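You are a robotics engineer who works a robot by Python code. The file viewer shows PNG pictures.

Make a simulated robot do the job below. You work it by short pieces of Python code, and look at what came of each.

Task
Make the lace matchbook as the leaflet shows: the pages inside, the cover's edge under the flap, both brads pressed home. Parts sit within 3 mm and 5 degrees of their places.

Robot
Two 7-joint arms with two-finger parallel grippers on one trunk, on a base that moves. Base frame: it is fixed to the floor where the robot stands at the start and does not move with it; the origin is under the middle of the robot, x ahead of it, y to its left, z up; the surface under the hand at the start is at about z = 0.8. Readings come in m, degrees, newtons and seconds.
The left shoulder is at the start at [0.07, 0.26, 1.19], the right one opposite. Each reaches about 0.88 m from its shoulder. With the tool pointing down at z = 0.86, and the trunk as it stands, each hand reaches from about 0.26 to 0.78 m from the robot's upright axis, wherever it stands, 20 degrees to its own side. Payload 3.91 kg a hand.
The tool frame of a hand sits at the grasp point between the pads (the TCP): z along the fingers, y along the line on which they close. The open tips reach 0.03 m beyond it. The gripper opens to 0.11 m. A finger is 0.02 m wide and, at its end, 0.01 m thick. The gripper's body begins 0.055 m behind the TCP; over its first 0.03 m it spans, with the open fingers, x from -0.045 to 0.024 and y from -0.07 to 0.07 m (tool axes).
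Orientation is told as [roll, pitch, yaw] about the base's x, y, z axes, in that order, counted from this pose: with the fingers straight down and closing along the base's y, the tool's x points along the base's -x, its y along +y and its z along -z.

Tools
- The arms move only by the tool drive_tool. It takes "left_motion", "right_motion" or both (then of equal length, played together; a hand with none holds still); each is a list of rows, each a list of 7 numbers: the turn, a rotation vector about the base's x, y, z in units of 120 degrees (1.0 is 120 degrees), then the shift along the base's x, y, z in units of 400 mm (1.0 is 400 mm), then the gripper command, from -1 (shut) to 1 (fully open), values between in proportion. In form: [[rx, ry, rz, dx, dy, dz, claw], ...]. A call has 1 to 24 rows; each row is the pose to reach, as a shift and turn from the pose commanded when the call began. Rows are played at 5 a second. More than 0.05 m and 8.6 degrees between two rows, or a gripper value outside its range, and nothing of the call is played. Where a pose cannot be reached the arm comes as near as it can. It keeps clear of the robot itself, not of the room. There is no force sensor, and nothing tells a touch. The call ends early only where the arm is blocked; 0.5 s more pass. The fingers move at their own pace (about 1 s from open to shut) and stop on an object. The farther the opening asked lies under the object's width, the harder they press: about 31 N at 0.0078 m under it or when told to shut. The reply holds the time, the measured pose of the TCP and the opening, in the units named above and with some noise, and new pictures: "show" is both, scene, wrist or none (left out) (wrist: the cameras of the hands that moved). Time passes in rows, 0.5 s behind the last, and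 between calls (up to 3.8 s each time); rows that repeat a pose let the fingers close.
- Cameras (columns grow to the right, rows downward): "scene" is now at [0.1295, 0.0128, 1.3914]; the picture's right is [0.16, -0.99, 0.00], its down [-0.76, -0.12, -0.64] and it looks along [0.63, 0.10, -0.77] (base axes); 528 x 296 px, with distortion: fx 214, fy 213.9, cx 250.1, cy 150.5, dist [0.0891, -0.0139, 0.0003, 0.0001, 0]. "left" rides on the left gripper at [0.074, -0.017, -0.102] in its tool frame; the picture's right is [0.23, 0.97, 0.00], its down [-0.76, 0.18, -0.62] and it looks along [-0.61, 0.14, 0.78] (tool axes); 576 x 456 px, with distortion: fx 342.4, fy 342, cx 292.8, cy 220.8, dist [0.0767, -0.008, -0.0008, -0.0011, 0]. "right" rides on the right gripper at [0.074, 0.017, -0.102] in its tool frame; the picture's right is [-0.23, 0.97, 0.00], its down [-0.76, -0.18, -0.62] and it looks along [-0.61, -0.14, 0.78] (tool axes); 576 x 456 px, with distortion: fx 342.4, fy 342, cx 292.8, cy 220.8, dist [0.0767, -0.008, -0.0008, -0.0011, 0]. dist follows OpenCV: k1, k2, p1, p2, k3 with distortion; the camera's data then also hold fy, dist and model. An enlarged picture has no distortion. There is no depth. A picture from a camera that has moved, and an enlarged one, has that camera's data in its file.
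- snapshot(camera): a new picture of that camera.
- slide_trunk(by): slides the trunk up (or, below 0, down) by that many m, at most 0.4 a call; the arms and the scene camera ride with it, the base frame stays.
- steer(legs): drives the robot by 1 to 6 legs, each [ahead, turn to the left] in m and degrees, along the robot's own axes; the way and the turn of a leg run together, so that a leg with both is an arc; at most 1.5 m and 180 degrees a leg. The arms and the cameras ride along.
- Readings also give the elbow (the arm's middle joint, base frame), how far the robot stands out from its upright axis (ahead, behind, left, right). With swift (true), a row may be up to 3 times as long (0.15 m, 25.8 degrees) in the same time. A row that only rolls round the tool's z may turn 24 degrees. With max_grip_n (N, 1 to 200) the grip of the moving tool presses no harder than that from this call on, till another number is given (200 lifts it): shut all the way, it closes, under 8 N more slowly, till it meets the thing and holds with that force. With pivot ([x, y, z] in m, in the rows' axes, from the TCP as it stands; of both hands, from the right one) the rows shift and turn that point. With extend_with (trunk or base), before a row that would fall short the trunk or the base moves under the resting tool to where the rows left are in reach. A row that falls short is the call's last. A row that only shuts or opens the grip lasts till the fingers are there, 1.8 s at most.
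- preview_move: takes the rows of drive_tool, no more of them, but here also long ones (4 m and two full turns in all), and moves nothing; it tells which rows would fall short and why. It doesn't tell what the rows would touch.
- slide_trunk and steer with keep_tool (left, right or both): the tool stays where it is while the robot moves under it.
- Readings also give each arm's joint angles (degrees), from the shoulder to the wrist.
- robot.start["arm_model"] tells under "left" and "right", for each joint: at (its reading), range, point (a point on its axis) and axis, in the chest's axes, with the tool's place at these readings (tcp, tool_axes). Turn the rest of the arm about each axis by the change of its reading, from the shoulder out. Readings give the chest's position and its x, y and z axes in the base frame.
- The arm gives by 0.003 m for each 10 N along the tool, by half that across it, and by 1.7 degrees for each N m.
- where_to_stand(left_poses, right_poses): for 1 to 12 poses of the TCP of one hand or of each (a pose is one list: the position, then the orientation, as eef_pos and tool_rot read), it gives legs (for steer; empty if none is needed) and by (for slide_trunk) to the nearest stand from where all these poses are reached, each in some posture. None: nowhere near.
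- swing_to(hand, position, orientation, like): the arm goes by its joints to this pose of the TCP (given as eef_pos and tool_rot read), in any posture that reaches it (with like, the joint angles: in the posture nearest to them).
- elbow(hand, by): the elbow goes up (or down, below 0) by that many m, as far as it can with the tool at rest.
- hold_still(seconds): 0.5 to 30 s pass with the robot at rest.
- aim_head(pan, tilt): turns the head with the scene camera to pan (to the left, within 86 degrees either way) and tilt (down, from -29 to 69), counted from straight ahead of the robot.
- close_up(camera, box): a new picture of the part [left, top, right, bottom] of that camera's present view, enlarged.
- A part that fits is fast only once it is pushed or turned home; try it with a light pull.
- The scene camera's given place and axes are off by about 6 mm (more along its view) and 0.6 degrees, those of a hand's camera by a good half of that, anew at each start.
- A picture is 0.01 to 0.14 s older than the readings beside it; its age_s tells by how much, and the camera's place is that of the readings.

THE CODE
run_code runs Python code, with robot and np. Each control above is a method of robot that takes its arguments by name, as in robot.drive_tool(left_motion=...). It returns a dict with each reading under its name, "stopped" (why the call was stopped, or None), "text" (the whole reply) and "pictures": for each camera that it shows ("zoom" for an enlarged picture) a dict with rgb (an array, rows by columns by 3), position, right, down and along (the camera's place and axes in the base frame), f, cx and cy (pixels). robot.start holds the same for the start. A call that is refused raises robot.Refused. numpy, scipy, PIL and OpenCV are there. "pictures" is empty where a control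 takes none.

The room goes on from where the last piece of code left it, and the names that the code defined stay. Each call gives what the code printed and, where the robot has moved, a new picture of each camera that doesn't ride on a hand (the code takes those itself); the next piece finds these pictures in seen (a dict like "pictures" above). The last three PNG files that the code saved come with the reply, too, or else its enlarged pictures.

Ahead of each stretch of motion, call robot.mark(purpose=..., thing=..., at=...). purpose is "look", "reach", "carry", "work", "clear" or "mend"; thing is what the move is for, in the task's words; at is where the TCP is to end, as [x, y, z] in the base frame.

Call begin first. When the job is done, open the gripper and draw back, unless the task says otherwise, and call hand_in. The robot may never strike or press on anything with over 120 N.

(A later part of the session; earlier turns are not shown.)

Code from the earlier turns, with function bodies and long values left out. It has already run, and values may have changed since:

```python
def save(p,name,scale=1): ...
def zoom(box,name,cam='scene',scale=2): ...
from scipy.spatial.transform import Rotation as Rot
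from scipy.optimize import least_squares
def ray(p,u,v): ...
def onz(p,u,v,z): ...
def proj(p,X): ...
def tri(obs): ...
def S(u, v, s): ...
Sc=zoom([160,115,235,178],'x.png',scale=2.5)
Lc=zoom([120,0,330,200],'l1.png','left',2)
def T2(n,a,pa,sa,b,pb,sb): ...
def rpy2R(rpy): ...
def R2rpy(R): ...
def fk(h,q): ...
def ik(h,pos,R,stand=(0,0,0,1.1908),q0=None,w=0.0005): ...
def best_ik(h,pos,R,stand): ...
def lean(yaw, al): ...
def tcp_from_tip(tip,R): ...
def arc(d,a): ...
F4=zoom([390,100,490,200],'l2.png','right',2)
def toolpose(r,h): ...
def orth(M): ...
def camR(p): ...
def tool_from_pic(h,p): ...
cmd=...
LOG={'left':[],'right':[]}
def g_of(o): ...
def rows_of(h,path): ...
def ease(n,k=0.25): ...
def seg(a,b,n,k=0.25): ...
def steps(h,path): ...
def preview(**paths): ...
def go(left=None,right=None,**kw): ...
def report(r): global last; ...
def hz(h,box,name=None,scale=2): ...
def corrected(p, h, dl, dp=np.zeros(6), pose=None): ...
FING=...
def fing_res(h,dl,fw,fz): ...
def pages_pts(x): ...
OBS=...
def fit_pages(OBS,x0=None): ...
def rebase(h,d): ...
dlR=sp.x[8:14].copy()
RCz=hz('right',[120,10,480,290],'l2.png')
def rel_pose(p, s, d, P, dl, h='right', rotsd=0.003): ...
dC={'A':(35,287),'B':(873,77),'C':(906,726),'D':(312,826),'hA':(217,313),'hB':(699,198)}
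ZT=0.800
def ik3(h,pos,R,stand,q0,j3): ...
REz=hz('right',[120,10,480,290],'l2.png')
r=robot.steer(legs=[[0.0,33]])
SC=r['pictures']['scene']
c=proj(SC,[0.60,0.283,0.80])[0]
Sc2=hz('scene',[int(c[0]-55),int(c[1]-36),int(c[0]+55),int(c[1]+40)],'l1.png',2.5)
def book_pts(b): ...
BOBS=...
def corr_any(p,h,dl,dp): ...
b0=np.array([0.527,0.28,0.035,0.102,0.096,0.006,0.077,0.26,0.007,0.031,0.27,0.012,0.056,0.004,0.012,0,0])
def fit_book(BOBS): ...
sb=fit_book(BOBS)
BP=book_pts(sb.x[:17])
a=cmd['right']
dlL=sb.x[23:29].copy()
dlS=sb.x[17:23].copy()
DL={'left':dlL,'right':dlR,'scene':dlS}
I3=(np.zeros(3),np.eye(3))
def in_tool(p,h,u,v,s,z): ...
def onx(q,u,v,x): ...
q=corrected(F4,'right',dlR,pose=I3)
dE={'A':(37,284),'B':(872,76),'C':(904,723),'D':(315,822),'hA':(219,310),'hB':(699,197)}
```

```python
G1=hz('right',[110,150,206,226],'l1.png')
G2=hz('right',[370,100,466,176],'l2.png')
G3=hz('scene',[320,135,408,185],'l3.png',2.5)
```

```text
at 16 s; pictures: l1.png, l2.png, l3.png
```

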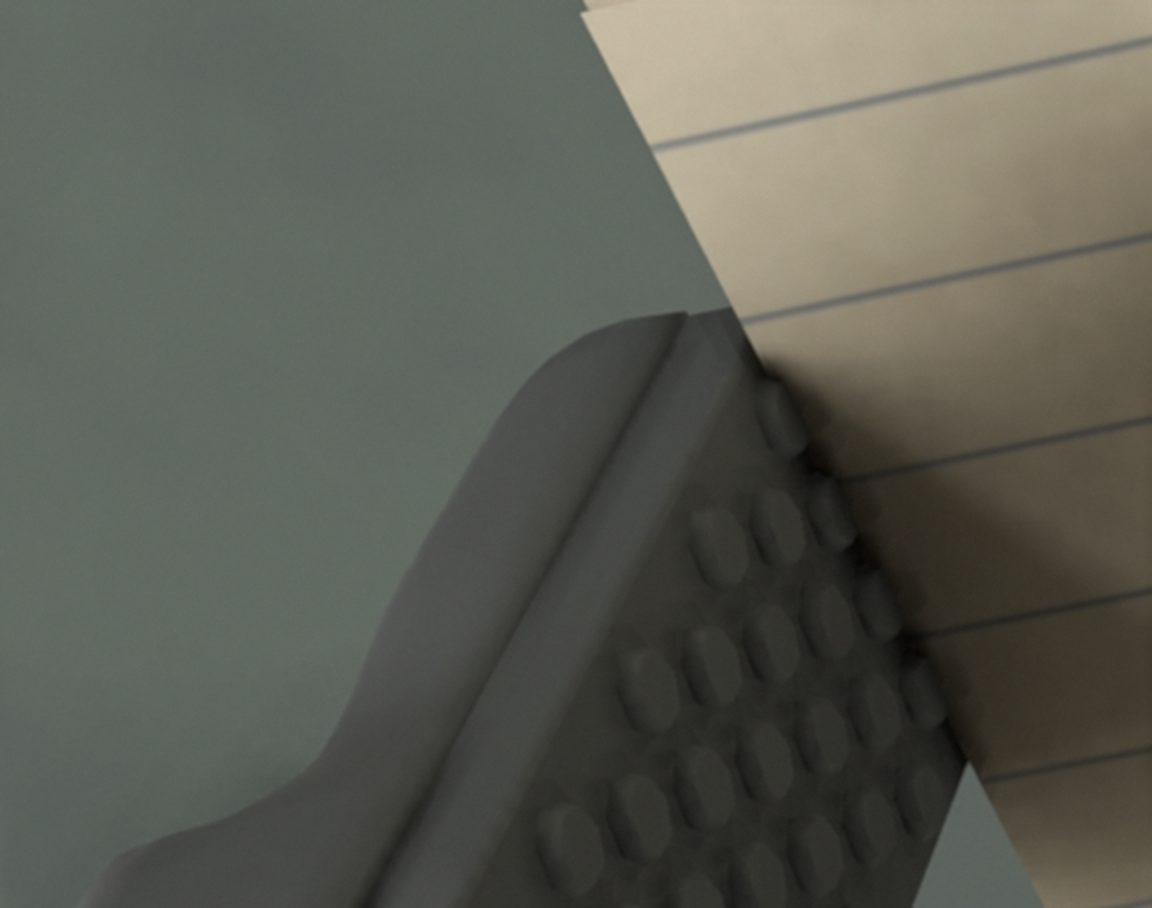

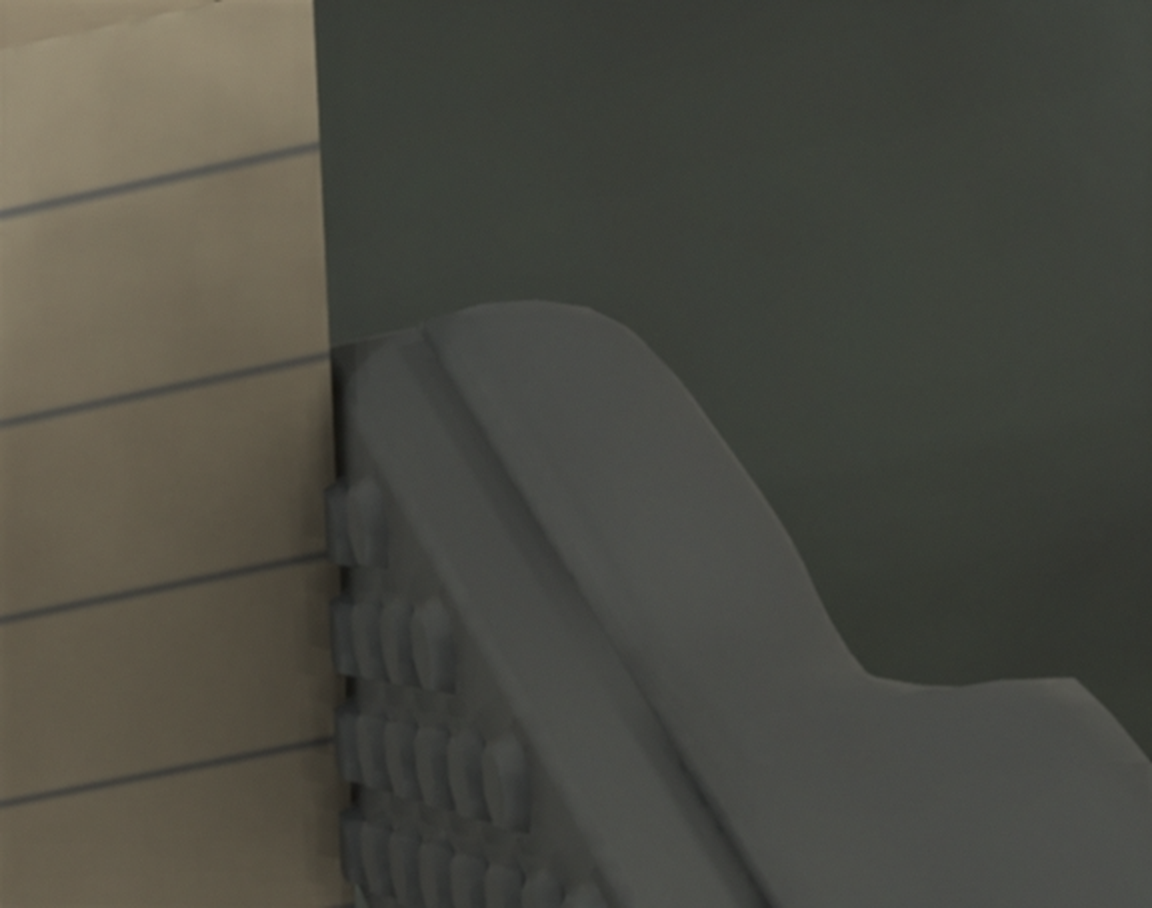

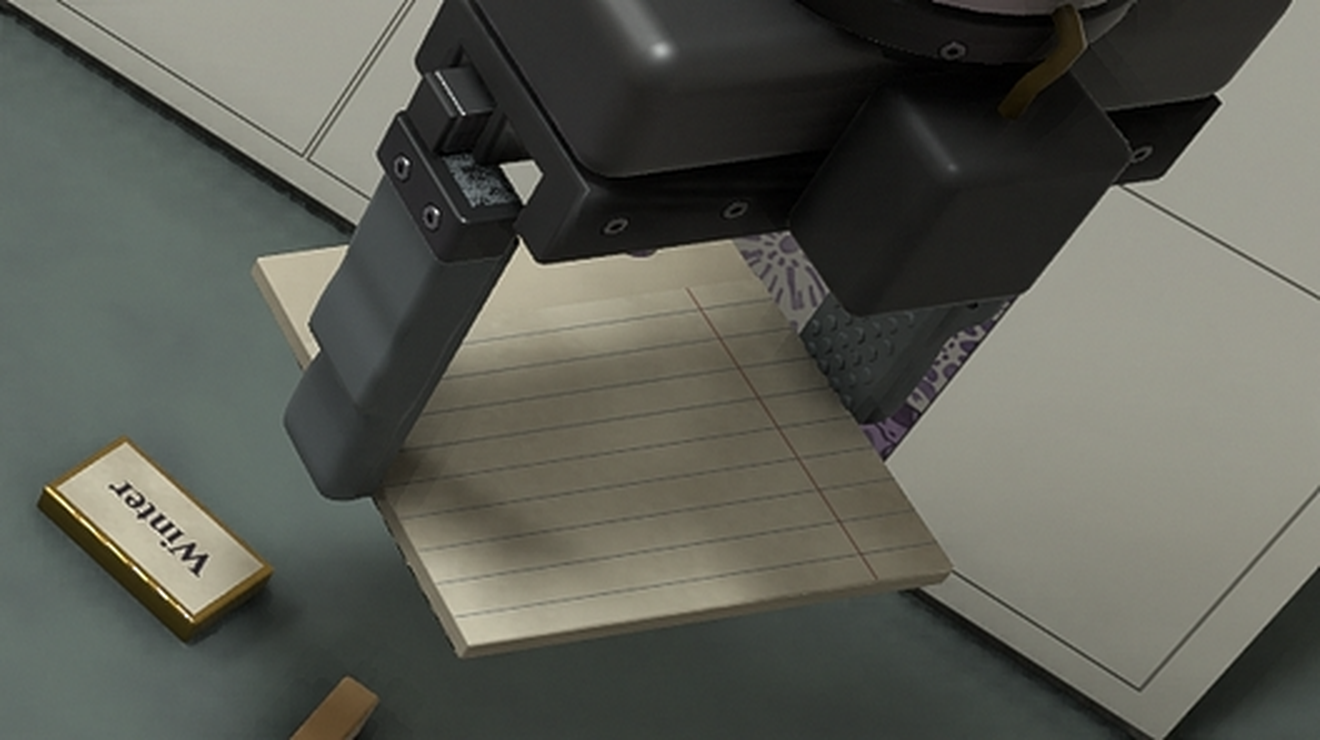

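```python
def fing_res(h,dl,fw,fz,fy=0.0556):
    out=[]
    for p,(sy,sx),uv in FING[h]:
        q=corrected(p,h,dl,pose=(np.zeros(3),np.eye(3)))
        out+=list((proj(q,[sx*fw,sy*fy,fz])[0]-S(*uv,2))/p['f']*0.16/0.0003)
    return out
OBS2=OBS+[(RCz,2,dC)]
sp=fit_pages(OBS2); dlR=sp.x[8:14].copy()
sb=fit_book(BOBS); BP=book_pts(sb.x[:17])
dlL=sb.x[23:29].copy(); dlS=sb.x[17:23].copy(); DL={'left':dlL,'right':dlR,'scene':dlS}
for z in (0.0265,):
    Q={k:in_tool(REz,'right',*uv,2,z) for k,uv in dE.items()}
    print({k:np.round(v[:2]*1000,2) for k,v in Q.items()}, np.linalg.norm(Q['hA']-Q['hB']),np.linalg.norm(Q['A']-Q['B']),np.linalg.norm(Q['C']-Q['D']))
yb=np.degrees(sb.x[2]); eyec=(BP['eyeL']+BP['eyeR'])/2; print(yb,eyec)
Rpl=rpy2R([0,0,yb]); hc=(Q['hA']+Q['hB'])/2
tgt=eyec-Rpl@hc; tgt[2]=0.8313; print('place',tgt)
hov=tgt+np.array([0.012,0,0.020])
a=cmd['right']; y0=R2rpy(a[1])[2]%360; n=20; pr=[]
for t in ease(n,0.2):
    txy=1-(1-t)**1.35; tz=t**2.5
    p=a[0]+(hov-a[0])*np.array([txy,txy,tz]); pr.append([p,rpy2R([0,0,y0+(360+yb-y0)*t]),-1.0])
Rh=lean(yb,45)
pl=seg(cmd['left'],[tcp_from_tip([0.50,0.415,0.885],Rh),Rh,g_of(0.025)],n,0.3)
pv=preview(left=pl,right=pr)
print(np.array([p[0] for p in pr]))
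```

```text
pages [ 0.7036 -0.2735  0.8033 -0.4535  0.0942  0.0896  0.0562  0.0371] -25.985585443812408 sd [0.0004 0.0004 0.0009 0.0025]
mount [0.4013 3.2123 0.8992] [ 0.0282  0.1825 -0.134 ] sd [0.3752 0.3859 0.6128] fing [0.0095 0.0297] cost 12.385447326011166 44
x 531.74 +- 1.67 | y 278.04 +- 1.43 | yaw 1.74 +- 0.18 | W 102.1 +- 0.31 | Lb 96.87 +- 0.44 | spine 5.86 +- 0.44 | Lc 75.91 +- 0.6 | ac 16.29 +- 0.84 | strip 7.07 +- 0.27 | Lf 29.92 +- 0.45 | af 14.03 +- 1.21 | eu 11.53 +- 0.3 | es 56.08 +- 0.26 | eh 4.34 +- 0.58 | hr 11.11 +- 0.26 | a1 3.3 +- 3.52 | a2 0.34 +- 4.71 | 
scene [ 1.0466 -1.4285  5.9414] [ 0.1012 -0.0311 -0.0795] left [ 0.0721 -4.0145 -3.3299] [ 0.0727 -0.1153  0.3681] right [0.4013 3.2123 0.8992] [ 0.0282  0.1825 -0.134 ] cost 34.754638136358146 81
{'A': array([ 44.61, -47.01]), 'B': array([44.85, 46.65]), 'C': array([-44.42,  46.86]), 'D': array([-44.69, -46.85]), 'hA': array([ 37.18, -28.03]), 'hB': array([37.13, 27.76])} 0.0557904372530539 0.09365936279953858 0.09370501041873484
1.7358929211730838 [0.5433 0.2784 0.8051]
place [0.5804 0.2797 0.8313]
[(np.float64(0.02157107357445669), np.float64(3.8618241936219397)), (np.float64(0.01623953999170168), np.float64(8.14611220131278))]
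every row is in reach
[[0.6872 0.1014 0.9316]
 [0.6842 0.1071 0.9316]
 [0.6792 0.1164 0.9315]
 [0.6724 0.1292 0.9312]
 [0.6648 0.1436 0.9304]
 [0.6574 0.1575 0.9291]
 [0.6502 0.171  0.9272]
 [0.6432 0.1841 0.9247]
 [0.6365 0.1968 0.9214]
 [0.63   0.209  0.9174]
 [0.6238 0.2206 0.9125]
 [0.6179 0.2317 0.9068]
 [0.6123 0.2422 0.9001]
 [0.6071 0.2519 0.8925]
 [0.6024 0.2609 0.8838]
 [0.5982 0.2688 0.8741]
 [0.5951 0.2747 0.8647]
 [0.5933 0.278  0.8574]
 [0.5925 0.2794 0.8529]
 [0.5924 0.2797 0.8513]]
at 16 s; pictures: scene
```

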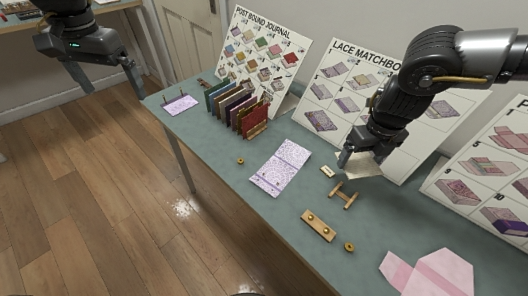

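```python
robot.mark(purpose='carry',thing='pages',at=[float(x) for x in tgt])
r=go(left=pl,right=pr)
RF=hz('right',[110,0,470,285],'l1.png')
save(LOG['left'][-1]['pic'],'l2.png',2)
```

```text
t 21.1 stopped None chest [0.1182, 0.0008, 1.1894]
  left cmd [0.4994 0.4362 0.9062] err mm [ 1.3 -1.2  0.4] [ 1.1 -0.7 -0.1] rot [ 0.04 -0.2  -0.18] open 0.0248 q [94.5, 27.6, -118.9, 73.9, -44.8, 53.0, 118.5]
  right cmd [0.5924 0.2797 0.8513] err mm [ 0.2 -0.9  0.1] [ 0.8 -1.1 -0.5] rot [-0.16  0.16  0.08] open 0.0933 q [101.9, -7.0, -131.7, 78.3, -49.4, 19.9, -151.4]
at 21 s; pictures: scene, l1.png, l2.png
```

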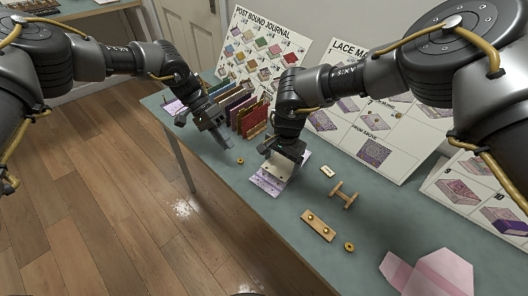

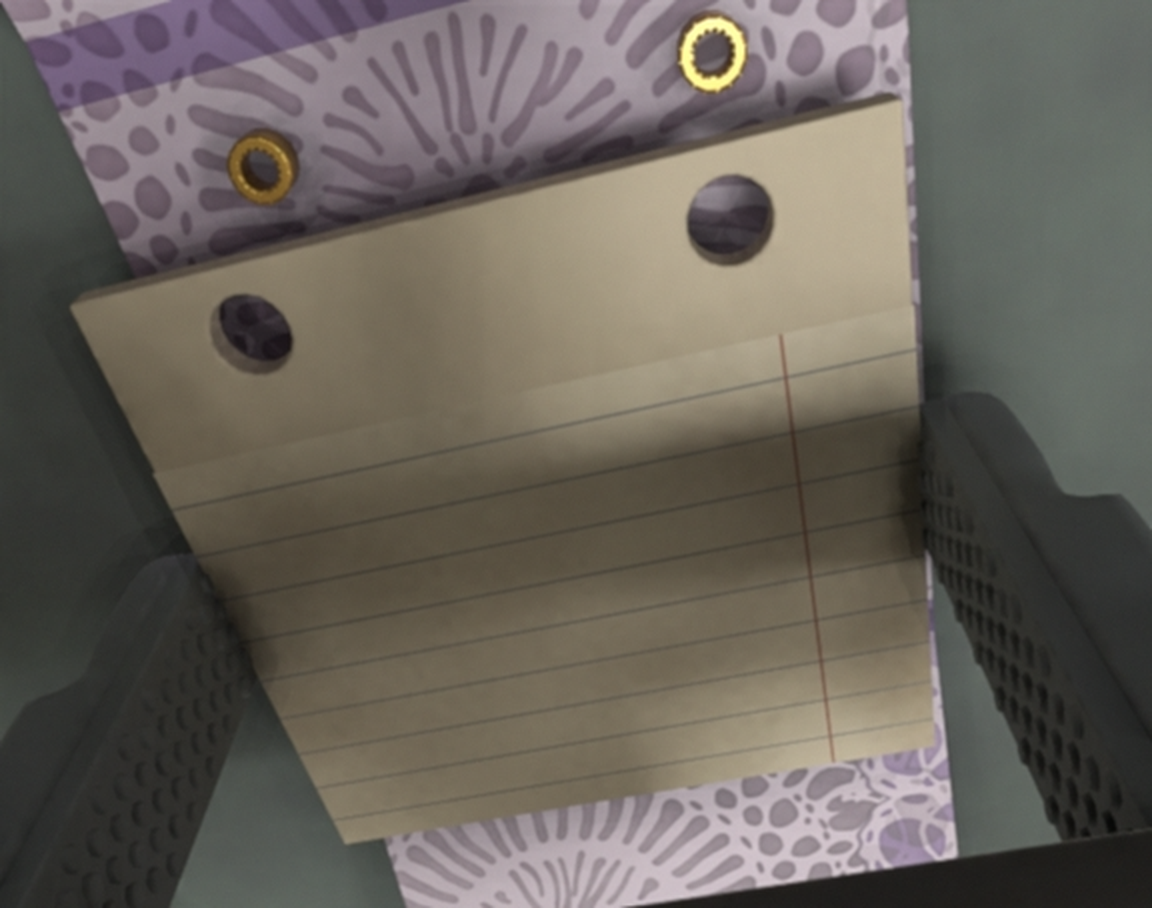

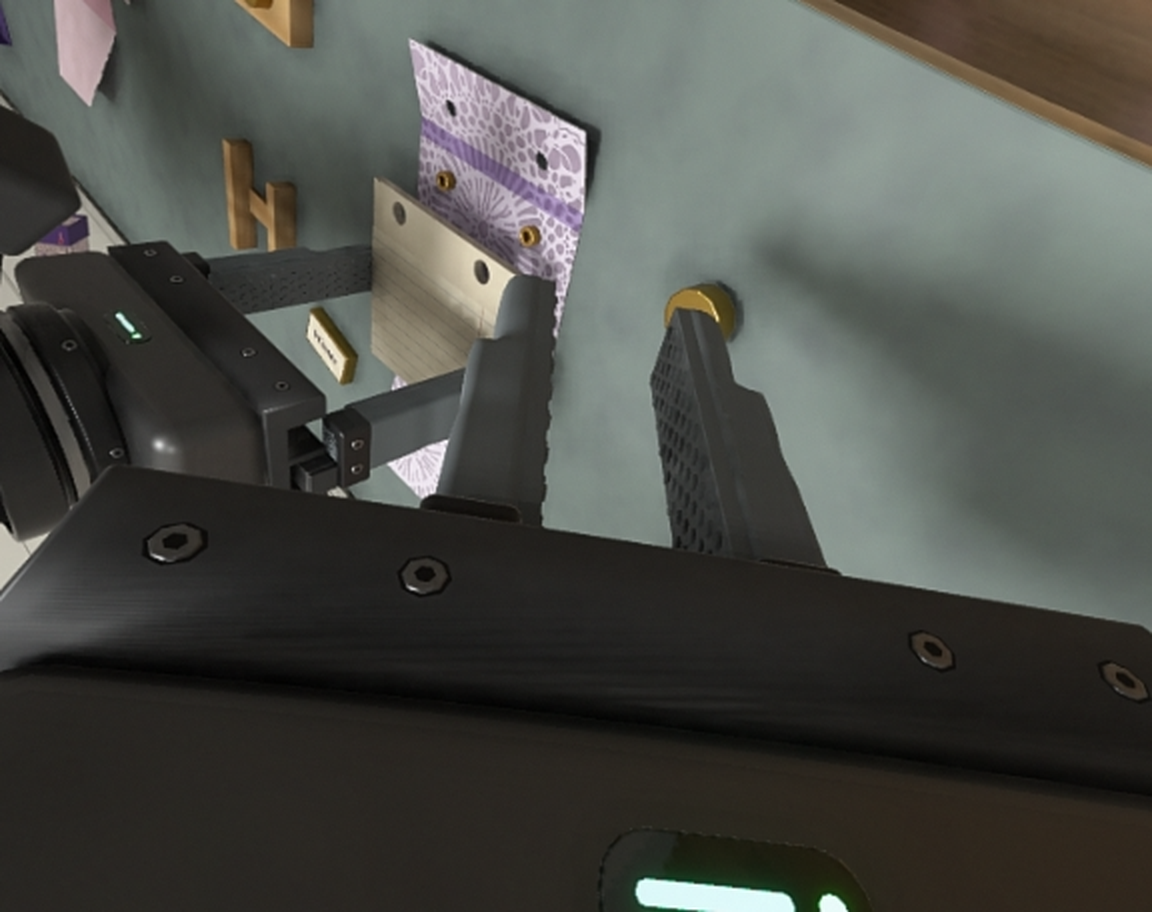

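```python
RG1=hz('right',[150,10,270,130],'l1.png')
RG2=hz('right',[285,0,405,100],'l2.png')
LG=hz('left',[170,10,320,160],'l3.png')
```

```text
at 21 s; pictures: l1.png, l2.png, l3.png
```

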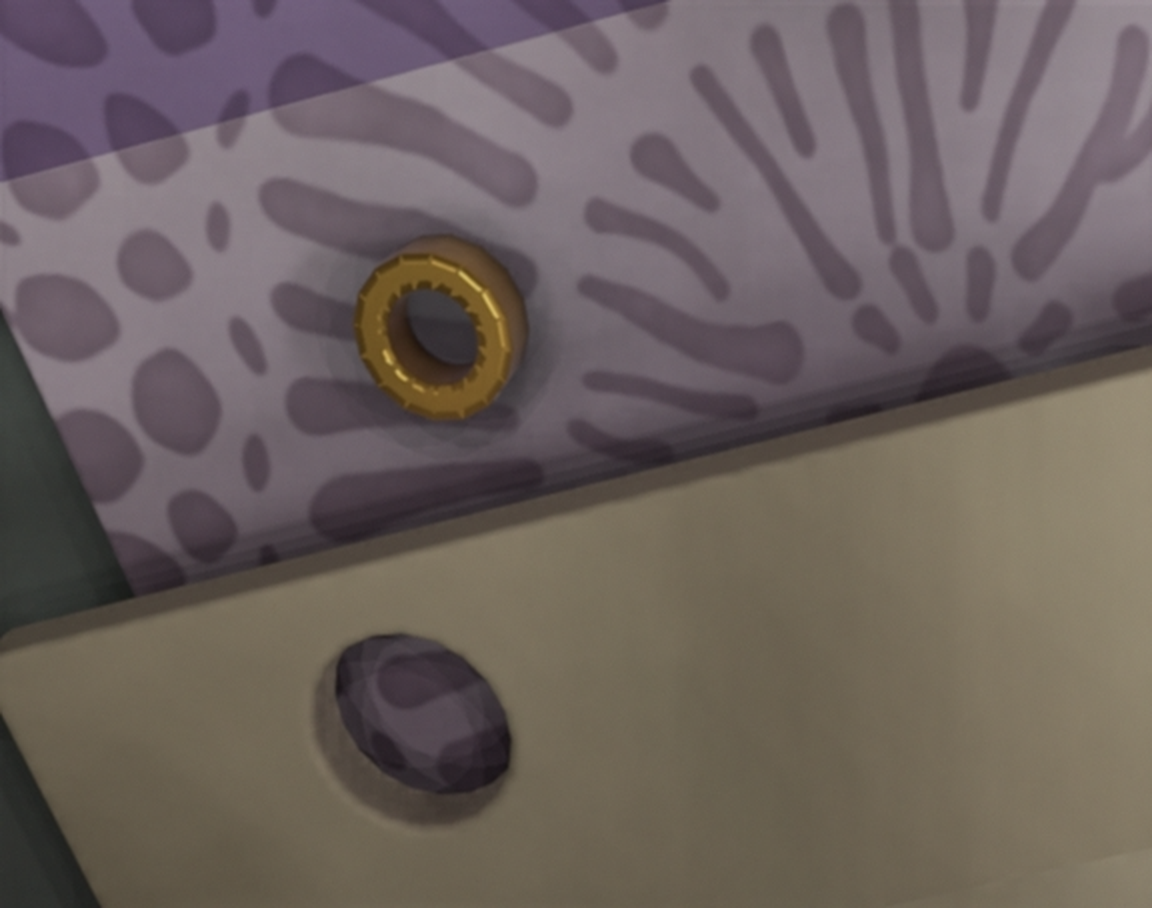

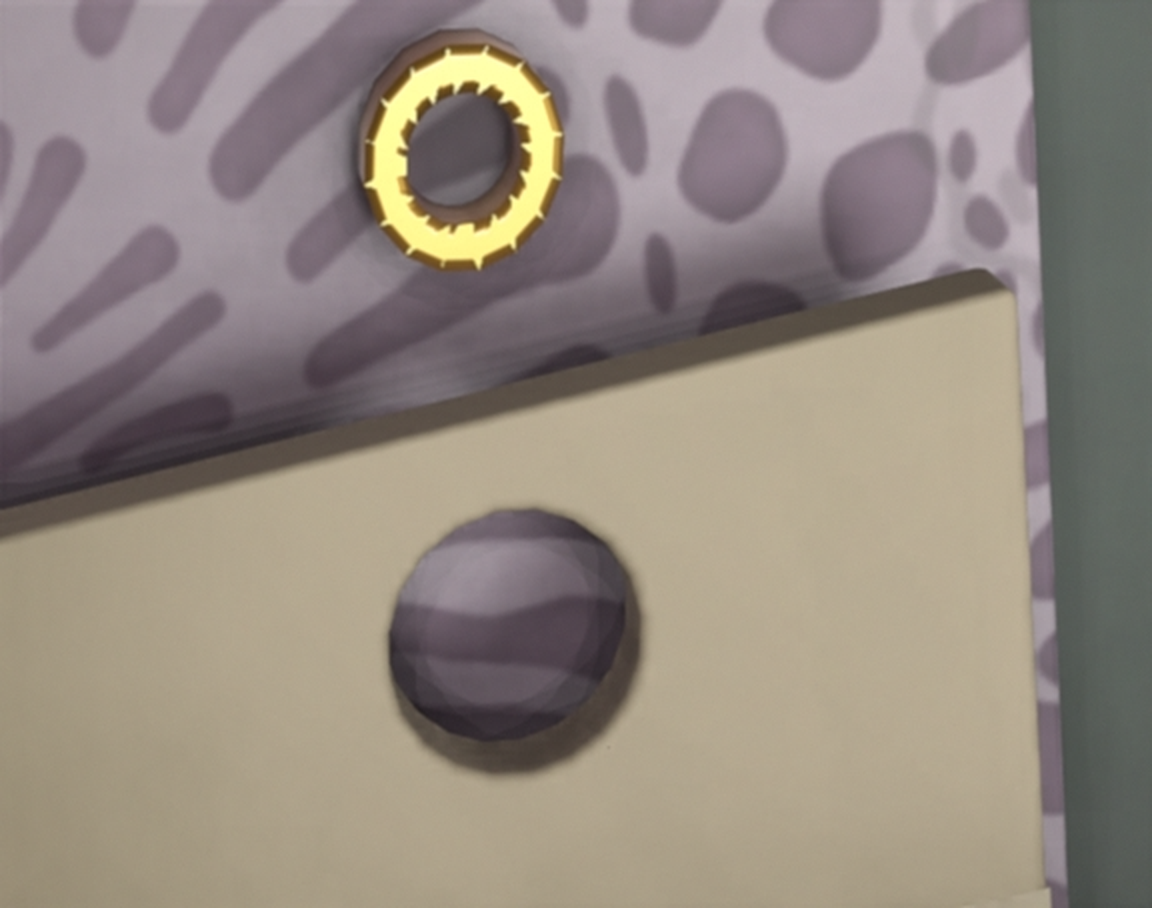

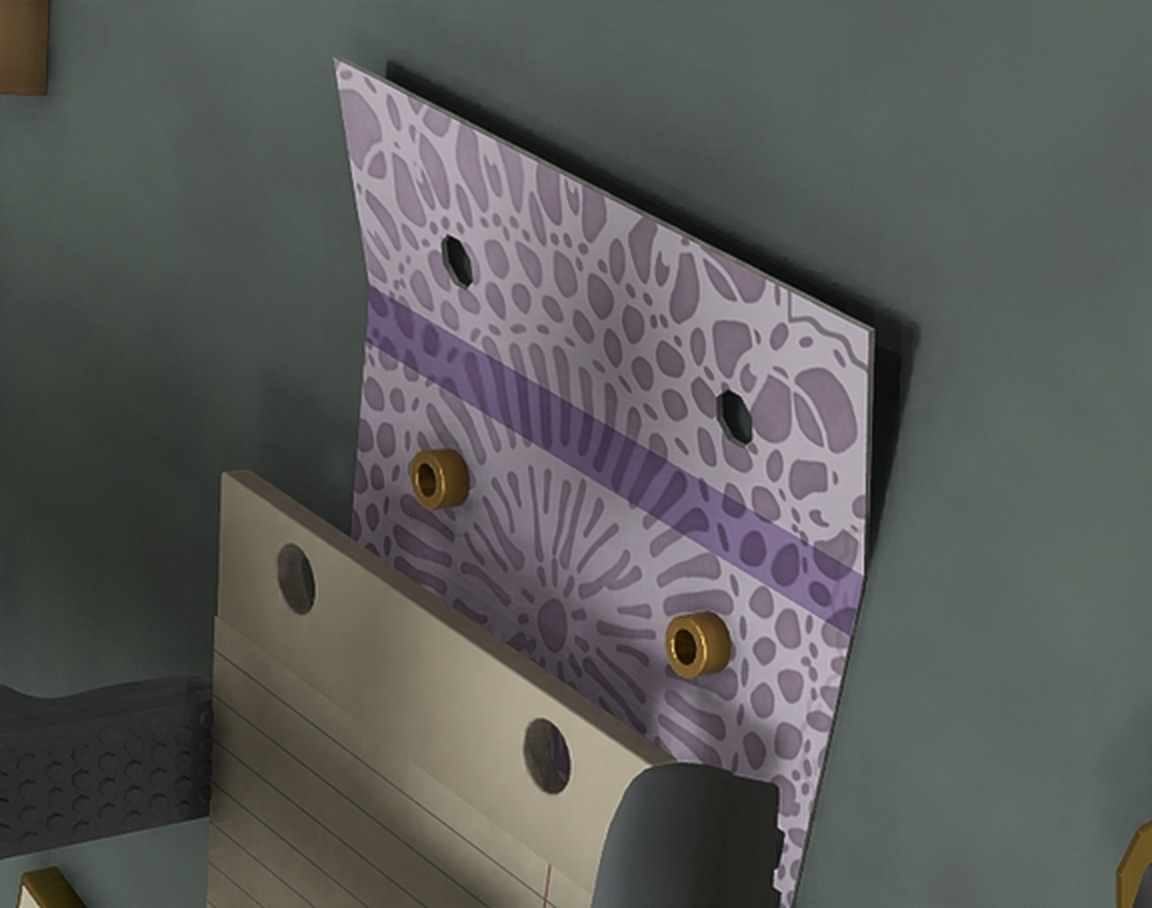

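```python
def C(p,h=None,usecmd=True):
    h=h or p.get('hand','scene')
    if h=='scene': return corr_any(p,'scene',DL['scene'],np.zeros(6))
    t,R=tool_from_pic(h,p)
    return corrected(p,h,DL[h],pose=(p['cmd'][0],R) if usecmd else (t,R))
def TT(*obs):
    return tri([(C(p),*S(*uv,s)) for p,uv,s in obs])
res={}
for n,o in {'eyeR':((RG1,(432,337),2),(LG,(425,480),2)),'eyeL':((RG2,(464,157),2),(LG,(684,646),2)),'hR':((RG1,(412.5,729.5),2),(LG,(296,578),2)),'hL':((RG2,(516,640.5),2),(LG,(547,756),2))}.items():
    X,e=TT(*o); res[n]=X; print(n,X*1000,np.round(e,5))
print('offset R',(res['eyeR']-res['hR'])*1000,'L',(res['eyeL']-res['hL'])*1000)
dz=((res['eyeR']-res['hR'])[2]+(res['eyeL']-res['hL'])[2])/2
for zt,zh in ((0.8051,0.8248),(0.8248+dz,0.8248)):
    eR=onz(C(RG1),*S(432,337,2),zt); eL=onz(C(RG2),*S(464,157,2),zt); hR=onz(C(RG1),*S(412.5,729.5,2),zh); hL=onz(C(RG2),*S(516,640.5,2),zh)
    print(zt,(eR-hR)*1000,(eL-hL)*1000,np.linalg.norm(eR-eL),np.linalg.norm(hR-hL),'yaw eye',np.degrees(np.arctan2(-(eL-eR)[0],(eL-eR)[1])),'yaw holes',np.degrees(np.arctan2(-(hL-hR)[0],(hL-hR)[1])))
print('eyelet dia',np.linalg.norm(onz(C(RG2),*S(364,157,2),0.805)-onz(C(RG2),*S(564,157,2),0.805)),'inner',np.linalg.norm(onz(C(RG2),*S(405,157,2),0.805)-onz(C(RG2),*S(525,157,2),0.805)),'hole',np.linalg.norm(onz(C(RG2),*S(390,640,2),0.8248)-onz(C(RG2),*S(642,640,2),0.8248)))
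```

```text
eyeR [542.6363 251.9949 806.7502] [0.0002 0.0002]
eyeL [540.9182 307.4523 806.1666] [0.0003 0.0003]
hR [555.6214 250.6398 825.8981] [0.0003 0.0003]
hL [553.898  306.1647 825.3201] [0.0003 0.0003]
offset R [-12.9851   1.3551 -19.1479] L [-12.9798   1.2876 -19.1535]
0.8051 [-13.0572   1.253  -19.7   ] [-12.9199   1.3503 -19.7   ] 0.05609579858060575 0.056003057693323414 yaw eye 1.8054648542972365 yaw holes 1.948978637930244
0.8056492802384347 [-13.152    1.4252 -19.1507] [-13.0081   1.3136 -19.1507] 0.055886841416014486 0.056003057693323414 yaw eye 1.8054648542972027 yaw holes 1.948978637930244
eyelet dia 0.007928138482830057 inner 0.004756871777217884 hole 0.009403854613141978
at 21 s; pictures: none, as the robot has not moved
```

```python
robot.mark(purpose='carry',thing='pages',at=[0.5794,0.281,0.8313])
a=cmd['right']; Rpl=rpy2R([0,0,yb-0.12])
p1=a[0]+np.array([-0.0130,0.00125,-0.0137])
r=go(right=seg(a,[p1,Rpl,-1.0],4,0.4))
RH1=hz('right',[150,60,246,136],'l1.png')
RH2=hz('right',[292,28,388,104],'l2.png')
LH=hz('left',[190,55,300,145],'l3.png')
```

```text
t 22.2 stopped None chest [0.1182, 0.0009, 1.1894]
  left cmd [0.4994 0.4362 0.9062] err mm [ 1.3 -1.   0.3] [ 1.2 -0.6 -0.3] rot [ 0.05 -0.18 -0.17] open 0.0248 q [94.5, 27.6, -118.9, 73.9, -44.8, 53.0, 118.5]
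  right cmd [0.5794 0.2809 0.8376] err mm [-0.7  0.2 -0.2] [ 0.5  0.3 -2. ] rot [-0.2   0.15  0.16] open 0.0933 q [100.4, -8.0, -131.6, 78.7, -49.2, 18.0, -150.0]
at 22 s; pictures: scene, l1.png, l2.png, l3.png
```

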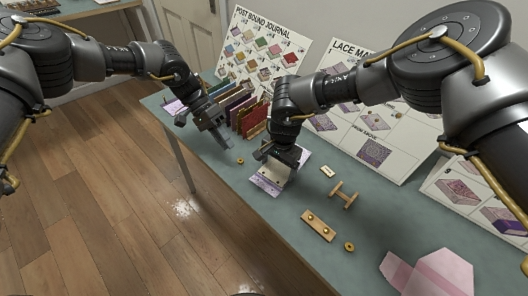

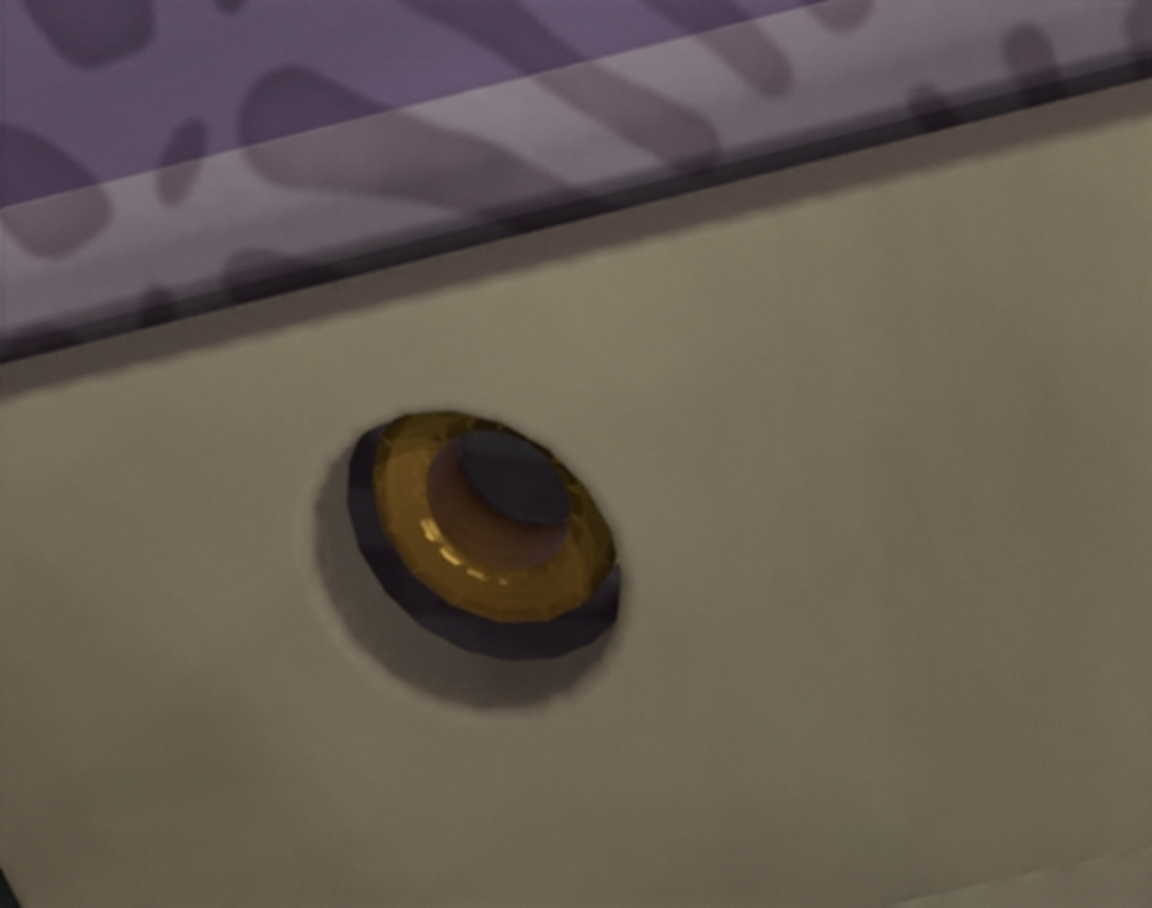

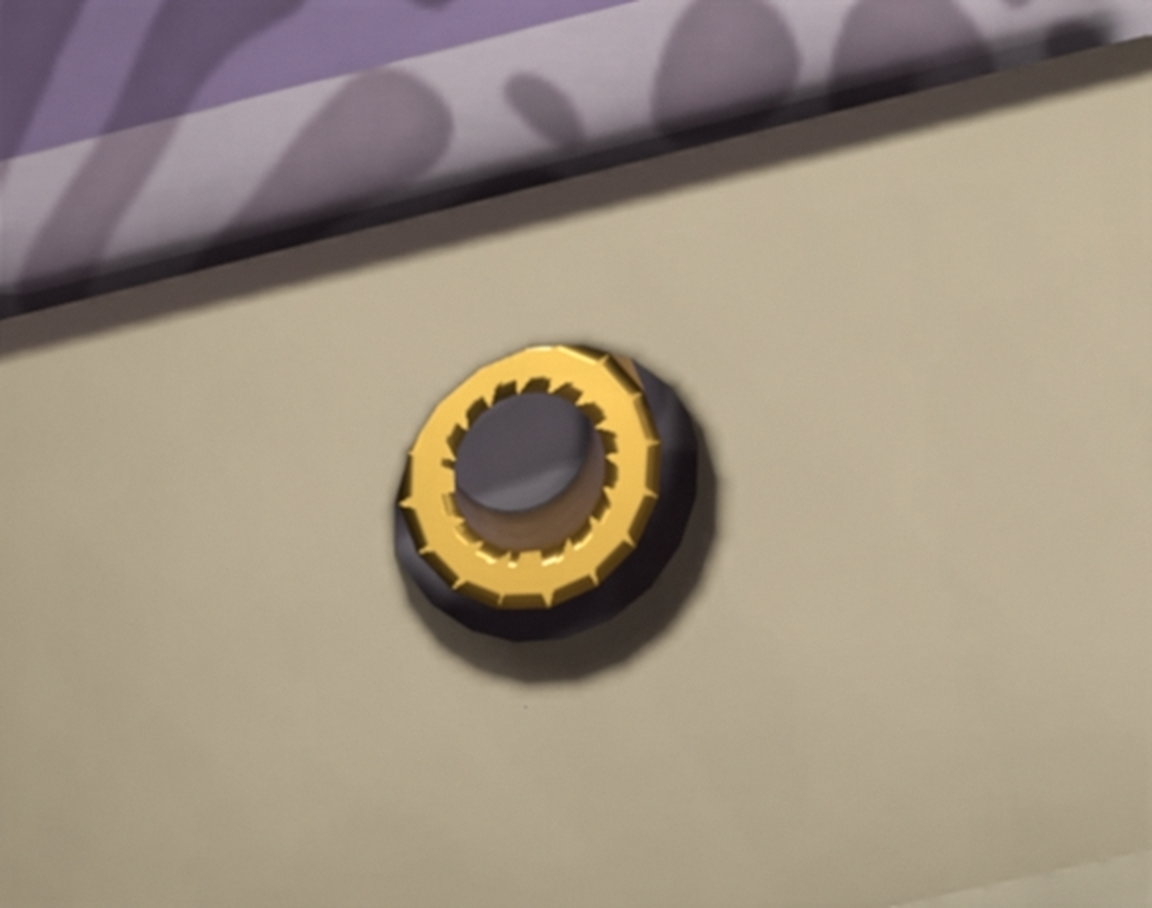

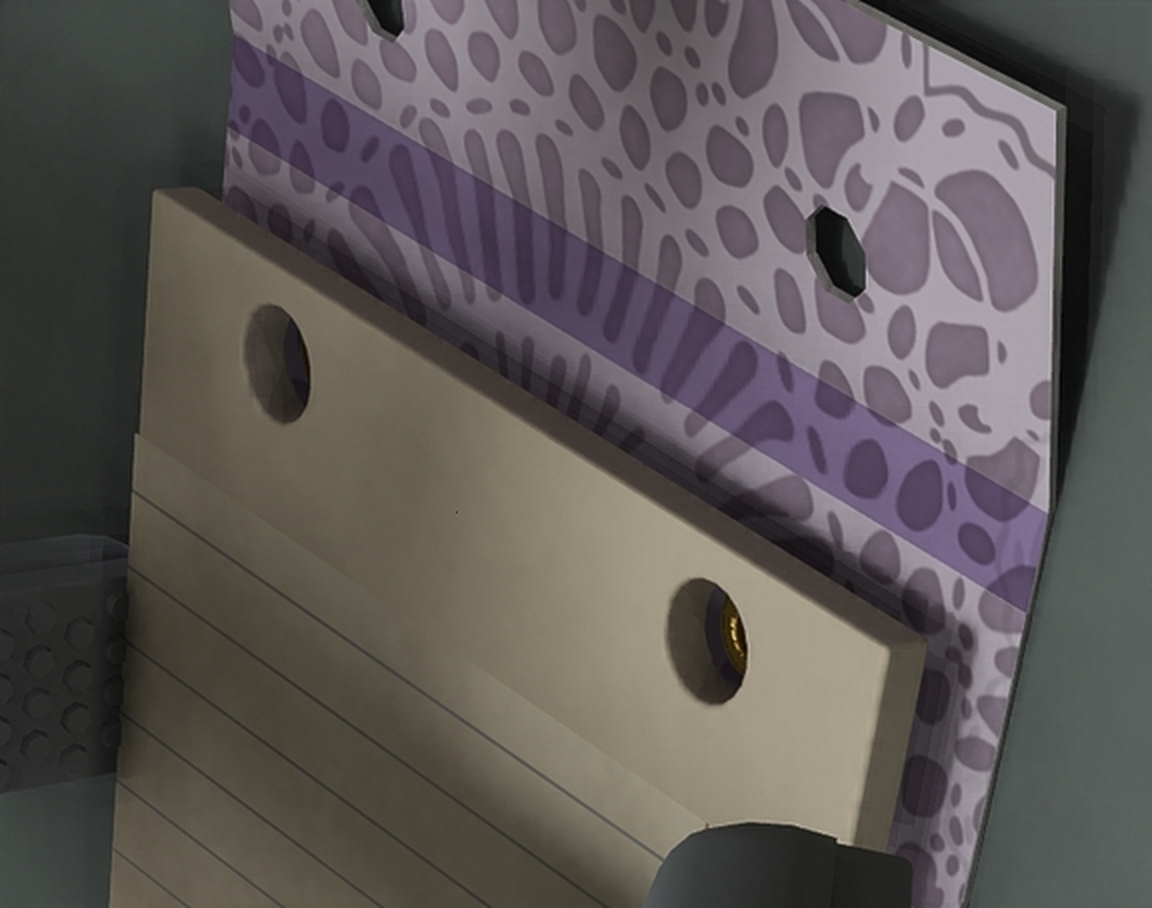

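```python
zh=0.8248-0.0137
for zt in (0.8051,0.8056):
    eR=onz(C(RH1),*S(498,497,2),zt); eL=onz(C(RH2),*S(530,472,2),zt); hR=onz(C(RH1),*S(466,560,2),zh); hL=onz(C(RH2),*S(556,514,2),zh)
    print((eR-hR)*1000,(eL-hL)*1000,np.linalg.norm(eR-eL),np.linalg.norm(hR-hL),eR,eL)
```

```text
[ 0.0629 -0.4513 -6.    ] [ 0.3618 -0.2434 -6.    ] 0.05622341864982311 0.056024721249690636 [0.5433 0.2511 0.8051] [0.5417 0.3073 0.8051]
[-0.0814 -0.2715 -5.5   ] [ 0.2233 -0.2737 -5.5   ] 0.05601320829983761 0.056024721249690636 [0.5431 0.2512 0.8056] [0.5416 0.3072 0.8056]
at 22 s; pictures: none, as the robot has not moved
```

```python
robot.mark(purpose='carry',thing='pages',at=[0.5795,0.2806,0.8308])
a=cmd['right']; p2=a[0]+np.array([0.0001,-0.0003,0]); 
path=[[np.array([p2[0],p2[1],z]),Rpl,-1.0] for z in (0.8365,0.8345,0.8322,0.8308)]
r=go(right=path)
RI=hz('right',[110,0,470,285],'l1.png')
LI=hz('left',[170,10,320,160],'l3.png')
```

```text
t 23.2 stopped None chest [0.1181, 0.0006, 1.1895]
  left cmd [0.4994 0.4362 0.9062] err mm [ 1.2 -1.2  0.5] [ 0.9 -1.   0.1] rot [ 0.07 -0.21 -0.17] open 0.0248 q [94.5, 27.6, -118.9, 73.9, -44.8, 53.0, 118.5]
  right cmd [0.5795 0.2806 0.8308] err mm [-0.1 -0.7  1.4] [0.7 0.2 0.8] rot [-0.    0.08  0.11] open 0.0933 q [99.7, -8.0, -131.9, 78.2, -48.9, 17.6, -150.2]
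at 23 s; pictures: scene, l1.png, l3.png
```

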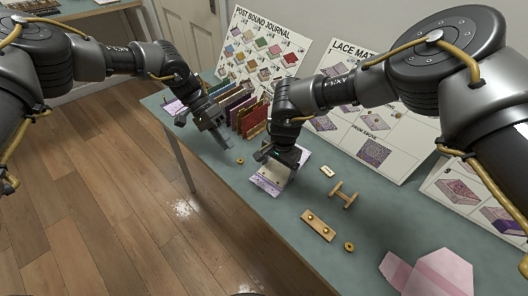

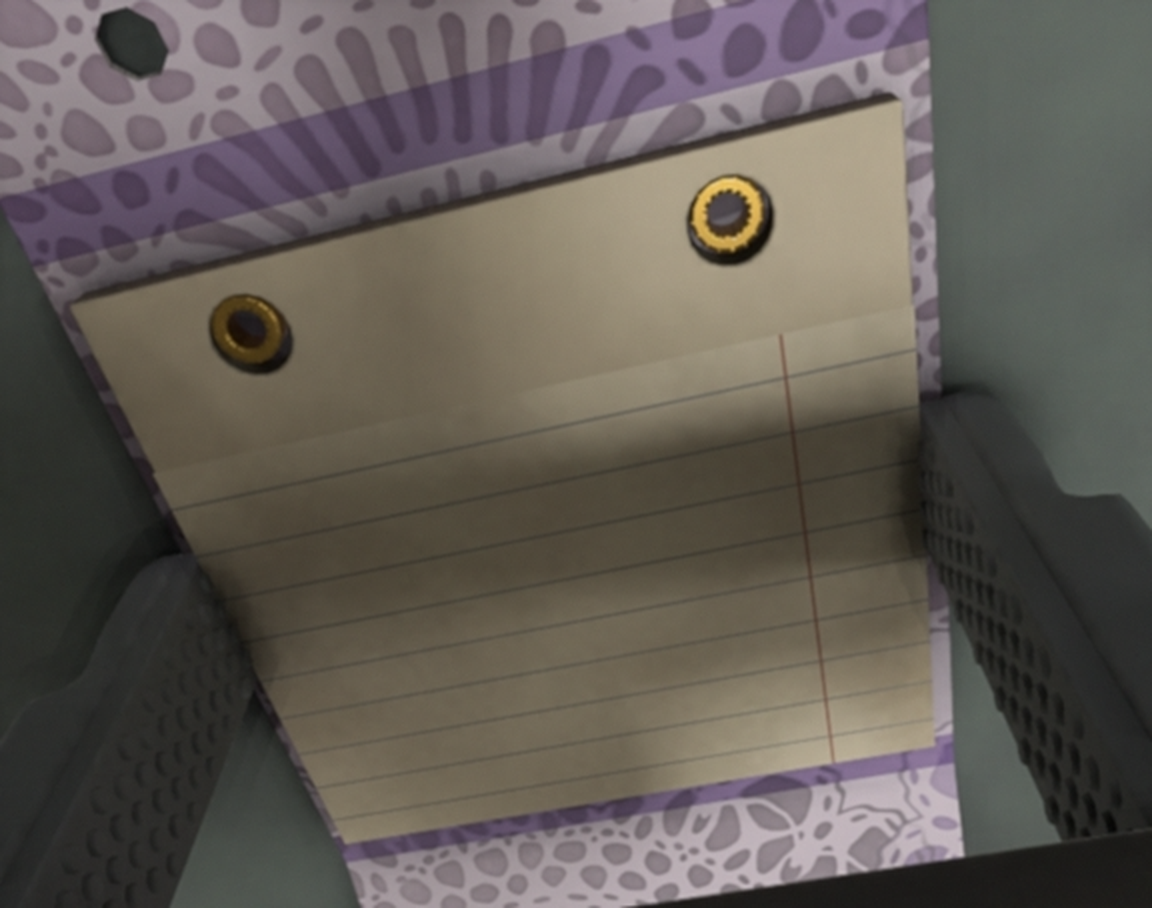

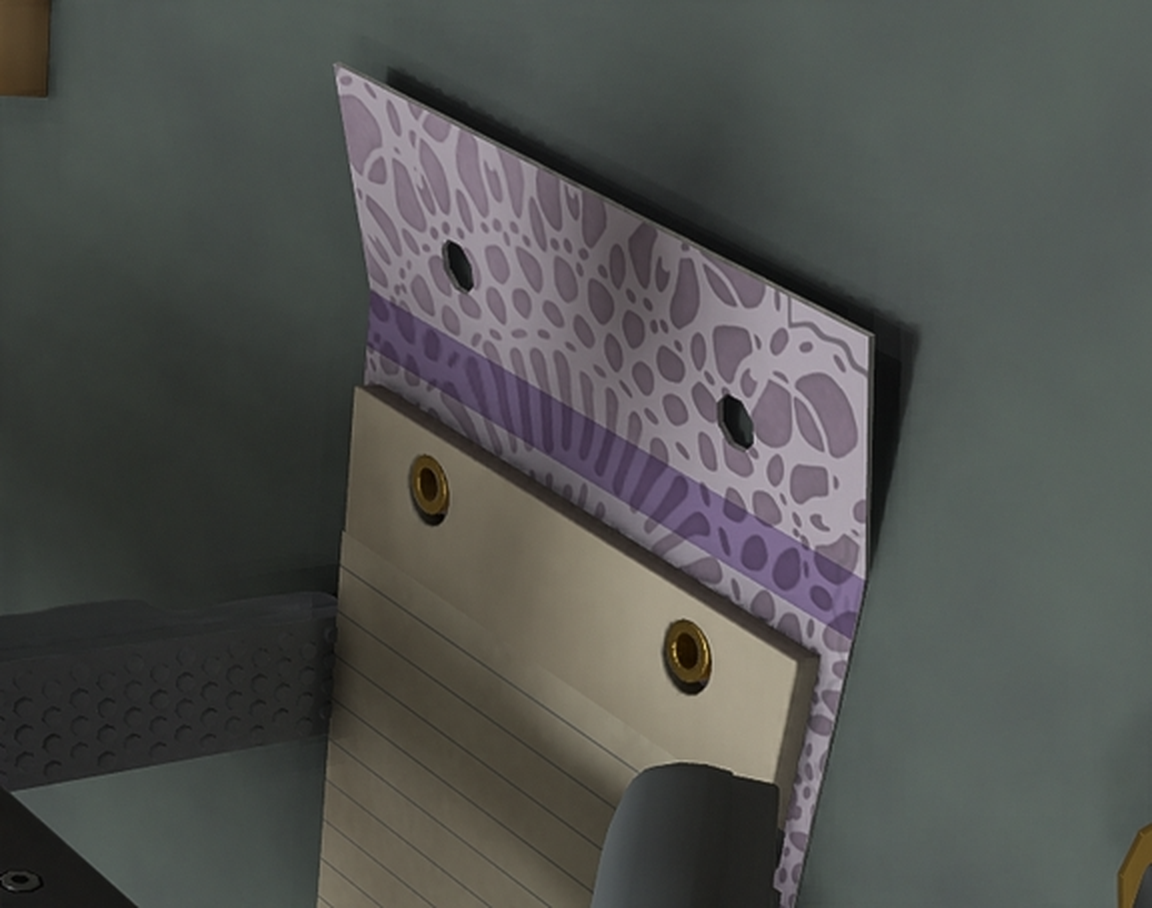

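```python
from scipy.spatial import cKDTree
BO=np.array([0.5315,0.2789,0.800]); BY=1.7; RB_=Rot.from_euler('z',BY,degrees=True).as_matrix()
def W(u,v,w): return BO+RB_@np.array([u,v,w])
def toB(P): return (np.asarray(P)-BO)@RB_
def boxpts(lo,hi,d):
    ax=[np.linspace(lo[i],hi[i],max(2,int((hi[i]-lo[i])/d)+1)) for i in range(3)]
    G=np.stack(np.meshgrid(*ax,indexing='ij'),-1); m=np.zeros(G.shape[:3],bool); m[0]=m[-1]=True; m[:,0]=m[:,-1]=True; m[:,:,0]=m[:,:,-1]=True
    return G[m]
def finger(o,sg,d=0.001,sharp=False):
    A=boxpts([-0.01,0,0.002],[0.01,0.01,0.03],d)
    if not sharp:
        cy,cz,rr=0.0055,0.0255,0.0045; m=(A[:,1]>cy)&(A[:,2]>cz); v=A[m,1:]-[cy,cz]; A[m,1:]=[cy,cz]+v/np.maximum(np.linalg.norm(v,axis=1,keepdims=True)/rr,1)
    B=boxpts([-0.01,0,-0.055],[0.01,0.0145,0.002],2*d)
    F=np.r_[A,B]; F[:,1]=sg*(F[:,1]+o/2); return F
def body(h):
    s=-1 if h=='left' else 1
    return np.r_[boxpts([-0.026,-0.06,-0.118],[0.026,0.06,-0.055],0.005),boxpts([-0.046,-0.022,-0.118],[-0.02,0.022,-0.06],0.005),boxpts([-0.038,-0.038,-0.24],[0.038,0.038,-0.118],0.006),boxpts([0.055,s*0.02-0.024,-0.145],[0.108,s*0.02+0.024,-0.09],0.005)]
BODY={h:body(h) for h in ('left','right')}
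def o_of(g): return (g+1)*0.055
def handpts(h,st,d=0.003):
    o=o_of(st[2]); Pt=np.r_[finger(o,1,d),finger(o,-1,d),BODY[h],boxpts([-0.012,-o/2-0.017,-0.085],[0.012,o/2+0.017,-0.055],0.005)]
    return st[0]+Pt@st[1].T
def gap(l,r): return cKDTree(handpts('left',l)).query(handpts('right',r))[0].min()
def cover_frame(th):
    ph=np.radians((th-16.3)*90/163.7); t=np.radians(th)
    h2=np.array([0.0969+0.0059*np.cos(ph),0,0.0005+0.0059*np.sin(ph)]); return h2,np.array([np.cos(t),0,np.sin(t)]),np.array([np.sin(t),0,-np.cos(t)])
def cover_pts(th):
    h2,e,n=cover_frame(th); r_,v_=np.meshgrid(np.linspace(0,0.076,39),np.linspace(-0.051,0.051,52))
    return BO+(h2+r_.reshape(-1,1)*e+v_.reshape(-1,1)*np.array([0,1,0]))@RB_.T
OR=0.042; Rc=lean(-20,-40); REF=np.array([0.01,-OR/2,0.03])
def pose_ref(ref_w,R,ref_t,g): return [np.array(ref_w)-R@ref_t,R,g]
def cover_pose(th,r_,v_,R=Rc,o=OR):
    h2,e,n=cover_frame(th); ref=np.array([0.01,-o/2,0.03])
    F=(finger(o,-1,0.0007)-ref)@R.T@RB_+(h2+r_*e+[0,v_,0])
    rr=(F-h2)@e; m=(rr>0)&(rr<0.076)&(np.abs(F[:,1])<0.051); dn=(F[m]-h2)@n; k=np.argmin(dn)
    refB=h2+r_*e+[0,v_,0]+n*(0.0005-dn[k])
    return pose_ref(W(*refB),R,ref,g_of(o)),refB,rr[m][k],F[m][k,1]
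for th,r_,v_ in [(16.3,.062,-.0445),(25,.061,-.0445),(35,.060,-.0445),(50,.058,-.0445),(65,.056,-.0445),(80,.054,-.042),(95,.053,-.036),(110,.052,-.030),(130,.052,-.024),(150,.052,-.02),(170,.052,-.018),(180,.052,-.018)]:
    st,refB,rc,vc=cover_pose(th,r_,v_)
    up=st[0]+finger(OR,1,0.002)@st[1].T
    print(th,np.round(refB*1000,1),'contact r,v',round(rc*1000,1),round(vc*1000,1),'upper gap',round(cKDTree(cover_pts(th)).query(up)[0].min()*1000,1),'lowest',round((handpts('right',st,0.001)[:,2].min()-ZT)*1000,1))
OL=0.025; Rh=lean(BY,45)
def low_pose(h,R,o,sg,uvw):
    F=finger(o,sg,0.0005)@R.T; low=F[F[:,2]<F[:,2].min()+2e-5].mean(0); return [W(*uvw)-low,R,g_of(o)]
hold=low_pose('left',Rh,OL,1,(0.003,0.039,0.005-0.0015))
print(hold[0],'gap',gap(hold,st))
```

```text
16.3 [164.9 -44.5   9.1] contact r,v 61.9 -50.9 upper gap 14.3 lowest 4.5
25 [161.9 -44.5  18.6] contact r,v 62.2 -50.9 upper gap 12.6 lowest 14.0
35 [156.9 -44.5  28.8] contact r,v 62.6 -50.9 upper gap 11.3 lowest 24.2
50 [145.7 -44.5  41.8] contact r,v 62.7 -50.9 upper gap 10.3 lowest 37.2
65 [131.5 -44.5  51.2] contact r,v 62.4 -50.9 upper gap 11.1 lowest 46.7
80 [116.8 -42.   56.1] contact r,v 64.2 -50.6 upper gap 14.5 lowest 51.5
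95 [102.6 -36.   57.9] contact r,v 57.0 -50.8 upper gap 20.4 lowest 53.3
110 [ 87.7 -30.   55.8] contact r,v 50.4 -39.7 upper gap 25.6 lowest 51.2
130 [ 70.6 -24.   49.3] contact r,v 50.8 -32.2 upper gap 32.2 lowest 44.7
150 [ 56.5 -20.   37.2] contact r,v 52.3 -27.4 upper gap 35.2 lowest 32.7
170 [ 47.2 -18.   20.8] contact r,v 53.9 -25.0 upper gap 34.2 lowest 16.2
180 [ 44.9 -18.   11.5] contact r,v 53.3 -25.1 upper gap 32.1 lowest 6.9
[0.5332 0.3233 0.8388] gap 0.04260909763032873
at 23 s; pictures: none, as the robot has not moved
```

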